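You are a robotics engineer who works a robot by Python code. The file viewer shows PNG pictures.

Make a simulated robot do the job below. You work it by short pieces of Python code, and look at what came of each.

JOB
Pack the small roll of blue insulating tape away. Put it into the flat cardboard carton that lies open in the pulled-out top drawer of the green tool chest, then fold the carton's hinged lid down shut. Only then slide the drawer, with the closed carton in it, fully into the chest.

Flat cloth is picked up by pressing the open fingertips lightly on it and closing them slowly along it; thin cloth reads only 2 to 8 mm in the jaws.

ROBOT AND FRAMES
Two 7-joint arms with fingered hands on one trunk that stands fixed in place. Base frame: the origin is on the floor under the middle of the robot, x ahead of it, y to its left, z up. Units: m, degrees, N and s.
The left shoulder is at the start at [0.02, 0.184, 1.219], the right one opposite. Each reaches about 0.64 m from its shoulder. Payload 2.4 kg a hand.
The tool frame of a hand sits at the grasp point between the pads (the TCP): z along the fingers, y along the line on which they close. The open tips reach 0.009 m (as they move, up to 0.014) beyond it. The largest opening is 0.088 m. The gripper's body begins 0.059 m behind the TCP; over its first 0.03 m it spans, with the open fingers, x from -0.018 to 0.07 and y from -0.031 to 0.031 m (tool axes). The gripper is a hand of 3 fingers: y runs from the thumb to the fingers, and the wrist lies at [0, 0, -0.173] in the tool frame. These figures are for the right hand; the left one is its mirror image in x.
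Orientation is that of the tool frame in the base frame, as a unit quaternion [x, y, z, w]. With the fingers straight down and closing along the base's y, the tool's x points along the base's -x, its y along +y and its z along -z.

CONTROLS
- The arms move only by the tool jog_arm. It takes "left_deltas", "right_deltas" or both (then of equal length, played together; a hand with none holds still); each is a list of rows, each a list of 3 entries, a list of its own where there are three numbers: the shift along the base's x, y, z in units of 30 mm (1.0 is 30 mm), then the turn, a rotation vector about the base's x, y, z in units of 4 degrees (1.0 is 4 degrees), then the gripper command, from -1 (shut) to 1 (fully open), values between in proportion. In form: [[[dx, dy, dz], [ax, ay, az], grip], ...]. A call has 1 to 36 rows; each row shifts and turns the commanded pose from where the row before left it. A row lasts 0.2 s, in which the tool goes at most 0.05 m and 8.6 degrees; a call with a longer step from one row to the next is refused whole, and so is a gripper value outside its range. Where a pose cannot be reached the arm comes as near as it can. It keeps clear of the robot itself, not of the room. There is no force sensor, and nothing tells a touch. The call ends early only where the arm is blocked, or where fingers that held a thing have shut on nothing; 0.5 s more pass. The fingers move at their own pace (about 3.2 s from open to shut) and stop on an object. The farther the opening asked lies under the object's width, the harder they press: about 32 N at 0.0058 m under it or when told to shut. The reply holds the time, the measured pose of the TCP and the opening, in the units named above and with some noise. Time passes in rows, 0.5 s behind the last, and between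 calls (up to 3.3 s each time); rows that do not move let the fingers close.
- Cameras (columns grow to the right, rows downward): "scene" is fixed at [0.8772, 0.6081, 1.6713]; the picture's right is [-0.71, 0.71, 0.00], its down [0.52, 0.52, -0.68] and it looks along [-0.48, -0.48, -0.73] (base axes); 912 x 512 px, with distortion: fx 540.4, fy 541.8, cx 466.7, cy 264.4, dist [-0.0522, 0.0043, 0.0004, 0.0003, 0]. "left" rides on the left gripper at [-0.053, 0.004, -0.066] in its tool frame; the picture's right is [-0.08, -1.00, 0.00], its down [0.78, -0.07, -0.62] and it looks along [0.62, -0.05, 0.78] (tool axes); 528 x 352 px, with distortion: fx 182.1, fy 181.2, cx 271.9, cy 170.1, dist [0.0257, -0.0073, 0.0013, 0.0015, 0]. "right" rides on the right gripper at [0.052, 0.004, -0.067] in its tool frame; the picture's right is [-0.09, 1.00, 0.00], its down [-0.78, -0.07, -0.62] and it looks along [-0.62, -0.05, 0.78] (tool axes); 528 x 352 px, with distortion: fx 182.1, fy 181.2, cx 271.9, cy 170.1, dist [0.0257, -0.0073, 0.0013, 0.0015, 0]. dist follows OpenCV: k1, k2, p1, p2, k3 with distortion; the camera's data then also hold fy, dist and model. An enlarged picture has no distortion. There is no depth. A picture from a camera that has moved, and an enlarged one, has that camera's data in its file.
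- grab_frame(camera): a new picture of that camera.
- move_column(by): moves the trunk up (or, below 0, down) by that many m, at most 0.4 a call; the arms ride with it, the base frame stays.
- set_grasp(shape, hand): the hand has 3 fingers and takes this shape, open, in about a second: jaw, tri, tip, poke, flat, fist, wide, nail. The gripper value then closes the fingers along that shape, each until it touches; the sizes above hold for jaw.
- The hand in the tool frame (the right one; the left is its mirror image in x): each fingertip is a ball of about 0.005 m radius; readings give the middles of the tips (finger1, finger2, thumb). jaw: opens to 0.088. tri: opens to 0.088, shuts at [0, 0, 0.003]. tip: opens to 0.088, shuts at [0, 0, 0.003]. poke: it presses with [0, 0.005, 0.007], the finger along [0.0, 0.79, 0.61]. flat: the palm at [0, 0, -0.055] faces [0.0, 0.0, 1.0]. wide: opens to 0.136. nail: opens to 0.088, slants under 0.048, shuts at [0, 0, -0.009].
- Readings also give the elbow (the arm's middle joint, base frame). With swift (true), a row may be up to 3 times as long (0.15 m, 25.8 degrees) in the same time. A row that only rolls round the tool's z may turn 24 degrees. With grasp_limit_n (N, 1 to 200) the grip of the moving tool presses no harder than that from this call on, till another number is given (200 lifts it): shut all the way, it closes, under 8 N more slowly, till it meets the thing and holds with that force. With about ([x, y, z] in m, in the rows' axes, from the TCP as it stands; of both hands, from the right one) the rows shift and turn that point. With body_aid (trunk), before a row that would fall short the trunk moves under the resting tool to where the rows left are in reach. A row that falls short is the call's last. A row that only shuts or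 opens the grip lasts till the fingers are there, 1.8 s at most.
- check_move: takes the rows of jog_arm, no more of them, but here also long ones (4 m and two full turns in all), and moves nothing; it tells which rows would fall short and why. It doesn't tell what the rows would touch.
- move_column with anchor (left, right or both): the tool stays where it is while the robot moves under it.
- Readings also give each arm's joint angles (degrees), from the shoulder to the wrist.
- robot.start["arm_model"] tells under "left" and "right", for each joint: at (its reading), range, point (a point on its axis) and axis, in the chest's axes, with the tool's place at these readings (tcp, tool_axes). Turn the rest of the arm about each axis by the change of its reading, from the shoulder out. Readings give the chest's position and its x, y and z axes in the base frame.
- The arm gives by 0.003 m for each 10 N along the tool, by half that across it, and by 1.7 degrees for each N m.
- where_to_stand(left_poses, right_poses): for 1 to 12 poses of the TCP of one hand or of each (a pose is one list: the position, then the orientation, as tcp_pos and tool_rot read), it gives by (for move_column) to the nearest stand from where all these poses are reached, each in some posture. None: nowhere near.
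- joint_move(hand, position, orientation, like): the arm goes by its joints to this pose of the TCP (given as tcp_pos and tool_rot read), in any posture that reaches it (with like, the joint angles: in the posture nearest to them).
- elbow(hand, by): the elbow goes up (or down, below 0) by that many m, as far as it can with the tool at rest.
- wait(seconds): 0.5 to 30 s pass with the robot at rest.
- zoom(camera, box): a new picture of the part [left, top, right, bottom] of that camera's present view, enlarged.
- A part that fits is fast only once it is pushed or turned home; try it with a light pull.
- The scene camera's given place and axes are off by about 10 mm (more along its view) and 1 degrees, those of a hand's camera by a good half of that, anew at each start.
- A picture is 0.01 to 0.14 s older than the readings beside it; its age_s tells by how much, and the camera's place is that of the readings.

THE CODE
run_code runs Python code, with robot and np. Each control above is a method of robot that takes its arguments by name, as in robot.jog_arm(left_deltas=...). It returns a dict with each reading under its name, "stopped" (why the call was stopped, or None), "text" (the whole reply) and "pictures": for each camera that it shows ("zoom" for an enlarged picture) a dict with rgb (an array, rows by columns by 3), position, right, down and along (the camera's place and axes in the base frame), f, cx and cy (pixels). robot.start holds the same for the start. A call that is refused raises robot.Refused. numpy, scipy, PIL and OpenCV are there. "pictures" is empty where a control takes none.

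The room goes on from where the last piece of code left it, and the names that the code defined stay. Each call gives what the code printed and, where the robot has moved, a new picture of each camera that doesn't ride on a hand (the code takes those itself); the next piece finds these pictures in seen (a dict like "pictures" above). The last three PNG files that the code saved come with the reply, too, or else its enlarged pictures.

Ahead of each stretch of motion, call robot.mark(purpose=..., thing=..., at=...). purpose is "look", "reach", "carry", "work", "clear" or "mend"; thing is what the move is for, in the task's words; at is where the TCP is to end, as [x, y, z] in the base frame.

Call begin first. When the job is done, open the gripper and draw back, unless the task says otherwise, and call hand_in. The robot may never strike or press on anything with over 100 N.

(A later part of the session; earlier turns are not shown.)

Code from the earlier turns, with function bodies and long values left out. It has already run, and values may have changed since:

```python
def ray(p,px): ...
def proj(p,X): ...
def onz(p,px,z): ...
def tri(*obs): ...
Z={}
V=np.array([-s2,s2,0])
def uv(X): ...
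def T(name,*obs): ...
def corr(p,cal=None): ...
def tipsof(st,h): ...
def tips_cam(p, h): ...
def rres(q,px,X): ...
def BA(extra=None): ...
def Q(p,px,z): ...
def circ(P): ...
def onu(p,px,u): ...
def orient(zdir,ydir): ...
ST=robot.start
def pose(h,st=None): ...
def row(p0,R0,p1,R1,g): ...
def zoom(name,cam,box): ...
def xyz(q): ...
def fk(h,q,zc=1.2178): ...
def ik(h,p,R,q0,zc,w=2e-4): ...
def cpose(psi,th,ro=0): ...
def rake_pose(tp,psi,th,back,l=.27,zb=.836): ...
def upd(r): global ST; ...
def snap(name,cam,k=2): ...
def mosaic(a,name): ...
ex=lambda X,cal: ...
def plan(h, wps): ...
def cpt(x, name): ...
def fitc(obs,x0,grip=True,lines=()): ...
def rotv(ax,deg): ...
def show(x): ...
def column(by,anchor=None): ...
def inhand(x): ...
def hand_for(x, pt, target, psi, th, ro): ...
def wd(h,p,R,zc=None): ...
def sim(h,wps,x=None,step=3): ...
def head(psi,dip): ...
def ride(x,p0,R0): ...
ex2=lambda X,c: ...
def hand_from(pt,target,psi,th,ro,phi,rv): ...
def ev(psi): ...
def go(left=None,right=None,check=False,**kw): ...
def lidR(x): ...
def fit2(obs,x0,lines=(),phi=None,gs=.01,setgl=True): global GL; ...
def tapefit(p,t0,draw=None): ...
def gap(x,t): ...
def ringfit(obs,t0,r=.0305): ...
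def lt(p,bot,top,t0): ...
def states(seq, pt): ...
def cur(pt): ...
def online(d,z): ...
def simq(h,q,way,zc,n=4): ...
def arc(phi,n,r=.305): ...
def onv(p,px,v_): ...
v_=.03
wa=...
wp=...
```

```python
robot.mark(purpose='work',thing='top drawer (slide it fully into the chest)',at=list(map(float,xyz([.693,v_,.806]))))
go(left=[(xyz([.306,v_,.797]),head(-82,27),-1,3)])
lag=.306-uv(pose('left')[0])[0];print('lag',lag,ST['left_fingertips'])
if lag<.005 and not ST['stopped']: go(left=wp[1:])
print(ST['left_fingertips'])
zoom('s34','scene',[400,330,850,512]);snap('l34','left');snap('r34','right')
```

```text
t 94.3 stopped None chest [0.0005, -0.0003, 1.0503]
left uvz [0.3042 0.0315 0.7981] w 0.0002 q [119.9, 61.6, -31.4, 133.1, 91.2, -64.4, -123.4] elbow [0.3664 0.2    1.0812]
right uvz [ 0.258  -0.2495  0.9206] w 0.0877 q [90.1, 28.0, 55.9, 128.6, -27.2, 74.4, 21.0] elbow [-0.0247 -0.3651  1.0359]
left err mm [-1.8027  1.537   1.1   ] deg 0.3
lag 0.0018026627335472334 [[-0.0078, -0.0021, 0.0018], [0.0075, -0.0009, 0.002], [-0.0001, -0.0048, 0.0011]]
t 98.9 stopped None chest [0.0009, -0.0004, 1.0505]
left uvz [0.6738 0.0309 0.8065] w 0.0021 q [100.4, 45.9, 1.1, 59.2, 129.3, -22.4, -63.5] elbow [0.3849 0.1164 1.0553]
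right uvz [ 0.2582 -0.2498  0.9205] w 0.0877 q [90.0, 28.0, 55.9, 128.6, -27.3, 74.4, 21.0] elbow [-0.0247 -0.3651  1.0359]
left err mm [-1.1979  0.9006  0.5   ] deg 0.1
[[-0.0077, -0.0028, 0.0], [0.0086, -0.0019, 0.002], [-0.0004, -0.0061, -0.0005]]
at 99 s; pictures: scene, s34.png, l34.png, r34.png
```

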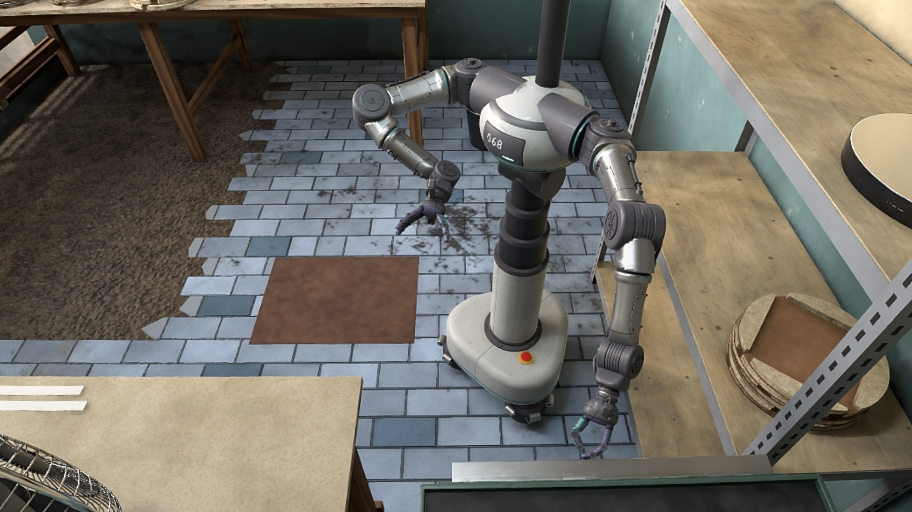

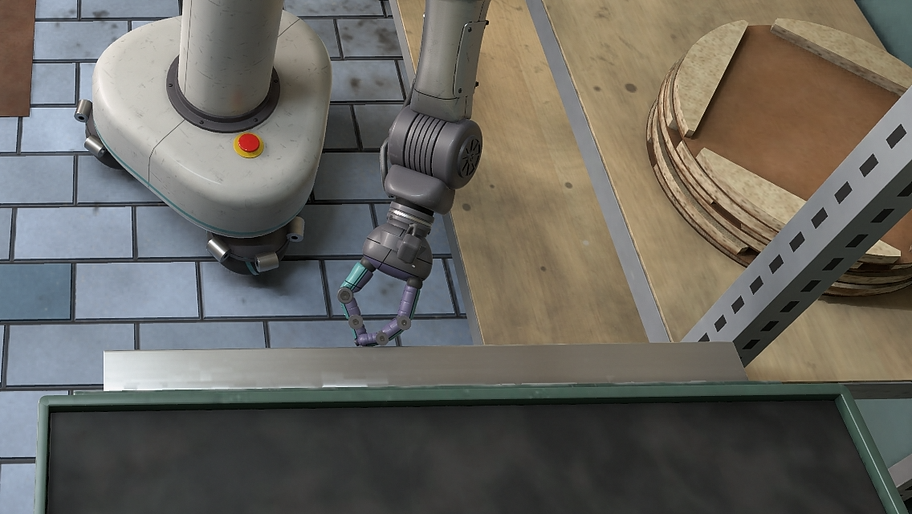

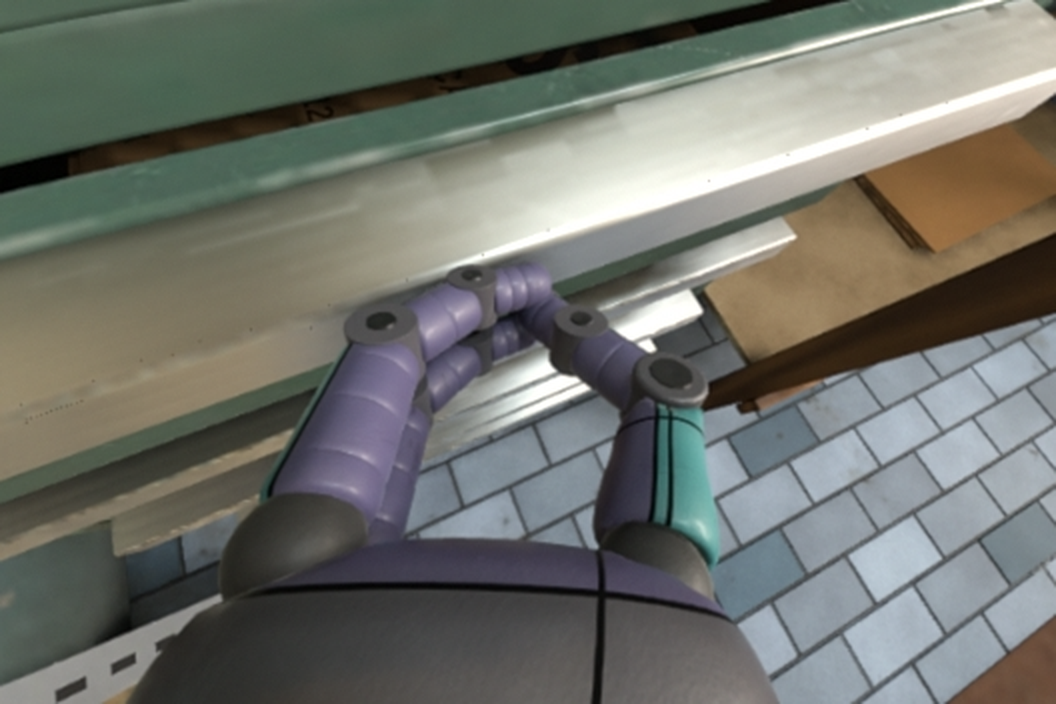

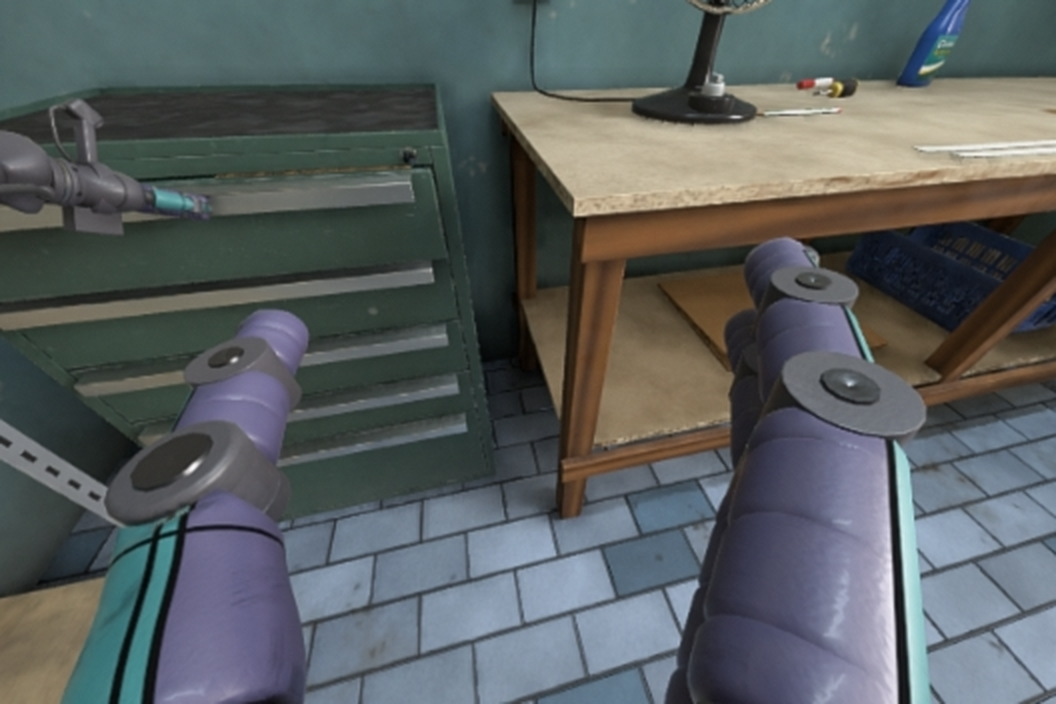

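```python
h0=Q(Z['s34'],(104,351),.8174);print('handle',h0,Q(Z['s34'],(733,342),.8174))
d=.7025-h0[0]+.003;print(d)
go(left=[(xyz([.675+min(d,.026),v_,.806]),head(-24,31),-1,6)])
print(ST['left_fingertips'])
zoom('s35','scene',[400,330,850,512]);snap('l35','left');zoom('r35','right',[150,55,270,195])
```

```text
handle [ 0.683  -0.1904  0.8174] [0.6827 0.3308 0.8174]
0.02249216319814695
t 100.5 stopped None chest [-0.001, -0.0014, 1.0504]
left uvz [0.6947 0.0348 0.8043] w 0.0 q [91.8, 45.5, 7.7, 45.8, 118.9, -17.5, -51.0] elbow [0.3828 0.1118 1.0306]
right uvz [ 0.2574 -0.2493  0.9209] w 0.0877 q [90.0, 28.0, 55.9, 128.6, -27.2, 74.4, 21.0] elbow [-0.0247 -0.3651  1.0359]
left err mm [-2.8305  4.7897 -1.7   ] deg 0.2
[[-0.0076, -0.0059, -0.0004], [0.0081, 0.0012, 0.0032], [-0.0004, -0.0094, 0.0039]]
at 100 s; pictures: scene, s35.png, l35.png, r35.png
```

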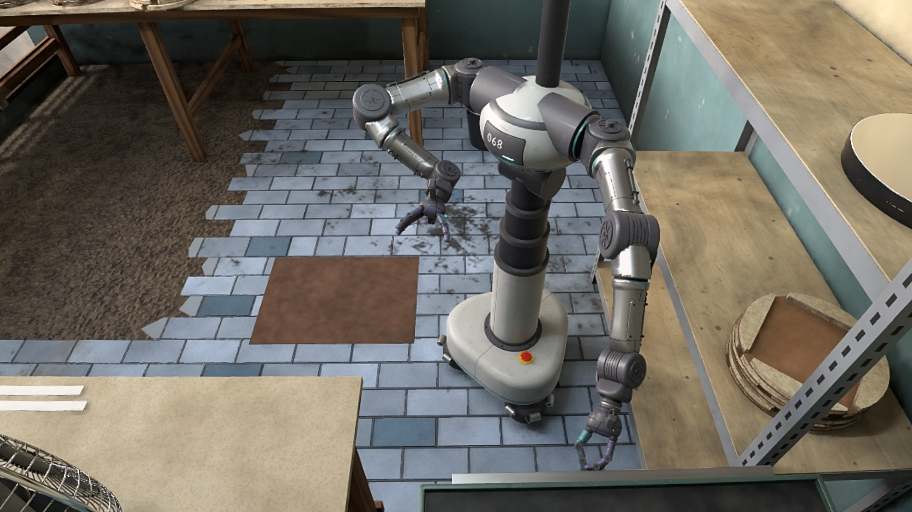

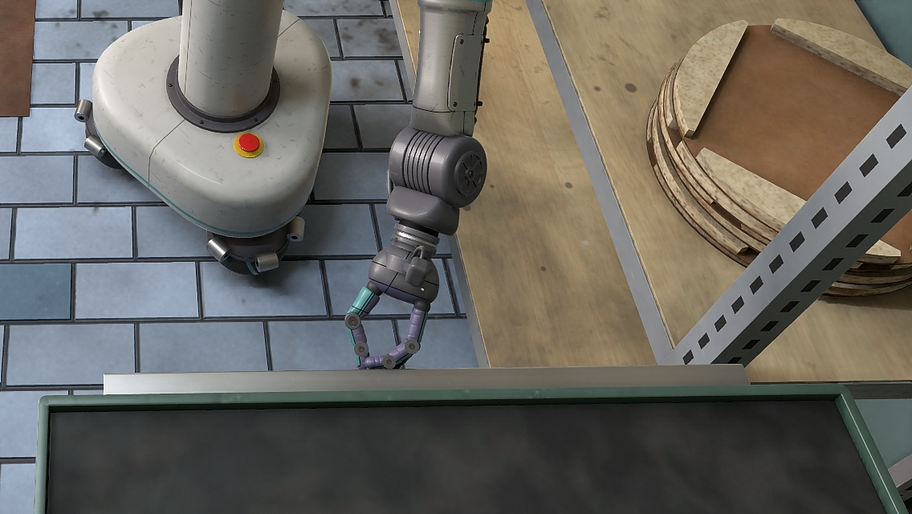

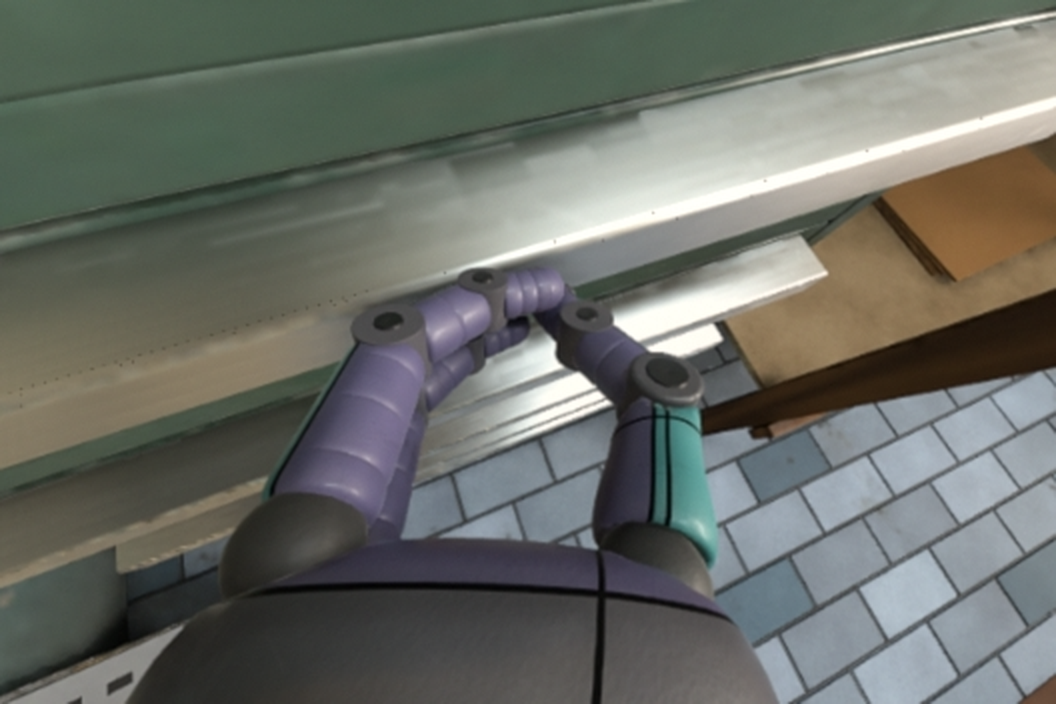

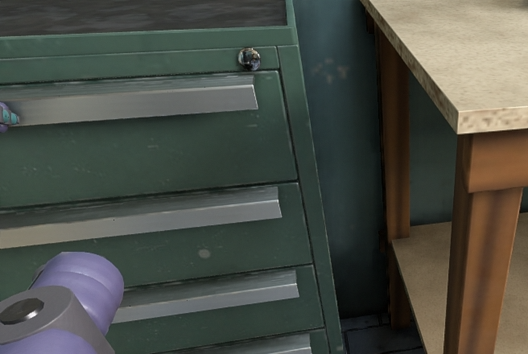

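```python
print('handle',Q(Z['s35'],(104,375),.8174))
for px in [(254,86),(279,200),(297,283),(309,347)]: print(onv(Z['r35'],px,-.1915))
zoom('r35b','right',[190,72,245,150])
```

```text
handle [ 0.7028 -0.1904  0.8174]
[ 0.6997 -0.1915  0.8169]
[ 0.7004 -0.1915  0.689 ]
[ 0.6987 -0.1915  0.5629]
[ 0.672  -0.1915  0.4632]
at 100 s; pictures: r35b.png
```

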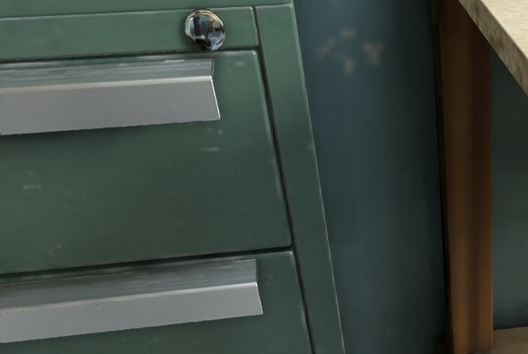

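```python
print(onv(Z['r35b'],(212,76),-.1915),onv(Z['r35b'],(257,281),-.1915))
end=xyz([.53,.06,.90])
robot.mark(purpose='clear',thing='top drawer',at=list(map(float,end)))
go(left=[(xyz([.66,.035,.812]),head(-25,31),-1,2),(end,head(-32,28),1,9)])
zoom('s36','scene',[400,330,850,512]);snap('r36','right');zoom('r36b','right',[190,72,245,150])
```

```text
[ 0.6954 -0.1915  0.8194] [ 0.6957 -0.1915  0.6931]
t 103.1 stopped None chest [0.0003, -0.0006, 1.0506]
left uvz [0.5313 0.0643 0.9017] w 0.088 q [151.8, 39.3, -39.4, 123.0, 139.2, -49.2, -89.1] elbow [0.3328 0.1631 1.1935]
right uvz [ 0.2582 -0.2496  0.9205] w 0.0877 q [90.1, 28.0, 55.9, 128.6, -27.2, 74.4, 21.0] elbow [-0.0247 -0.3651  1.0359]
left err mm [1.32   4.3467 1.7   ] deg 0.3
at 103 s; pictures: scene, s36.png, r36.png, r36b.png
```

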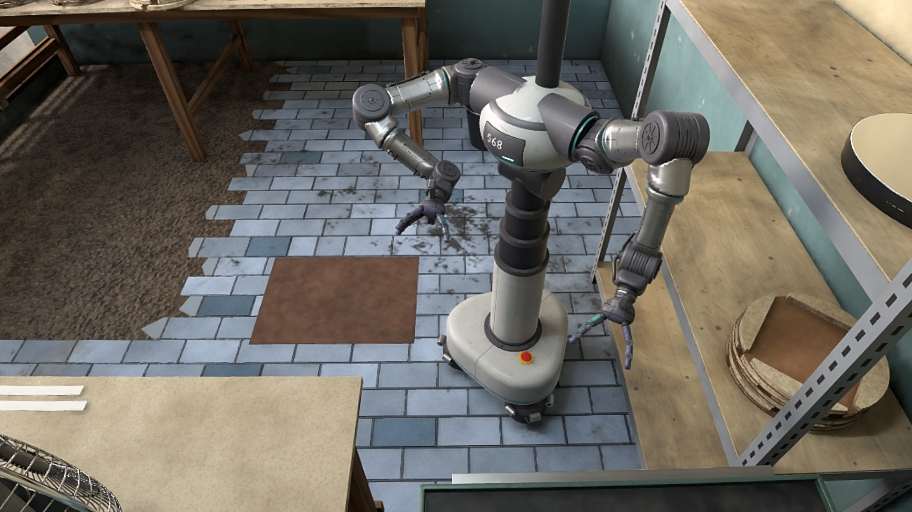

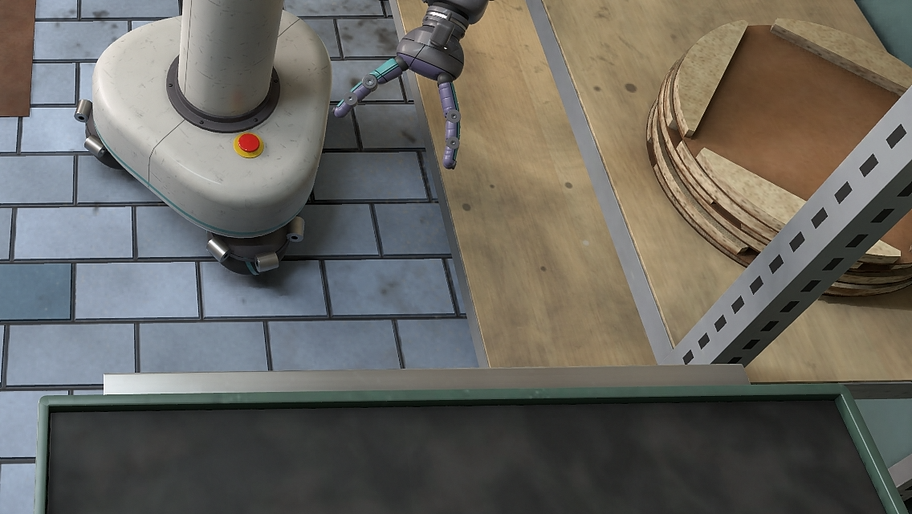

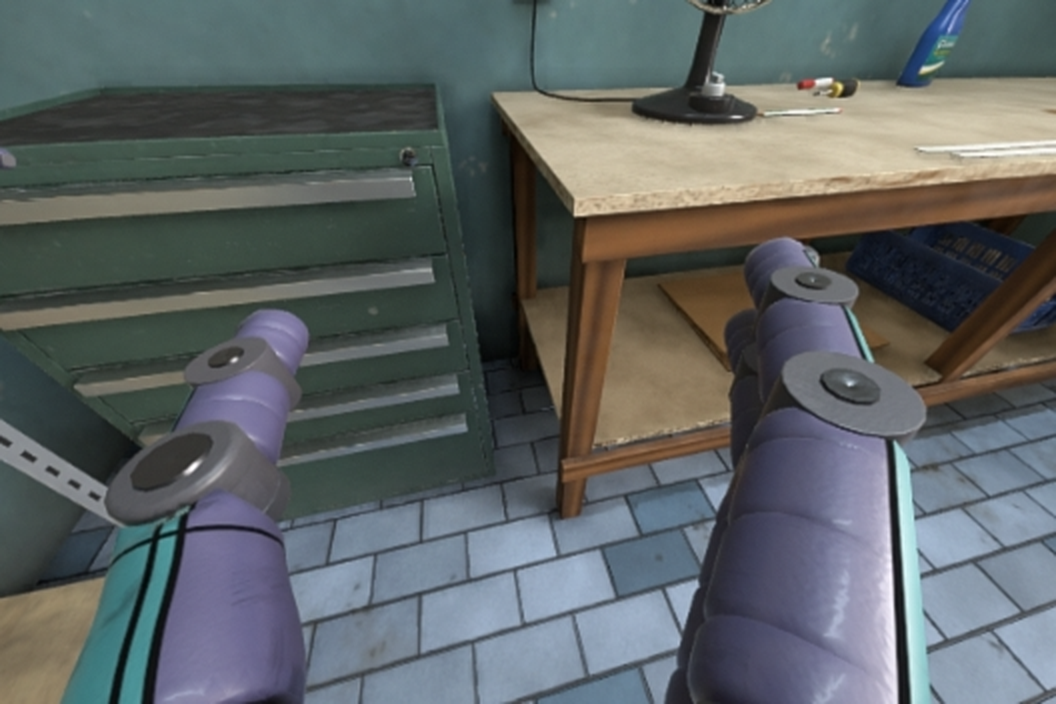

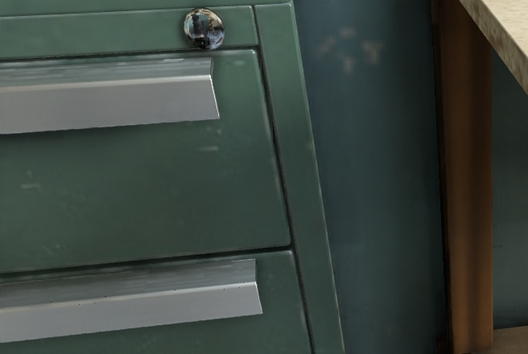

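Request:
hand_in()

```text
Handed in.
```

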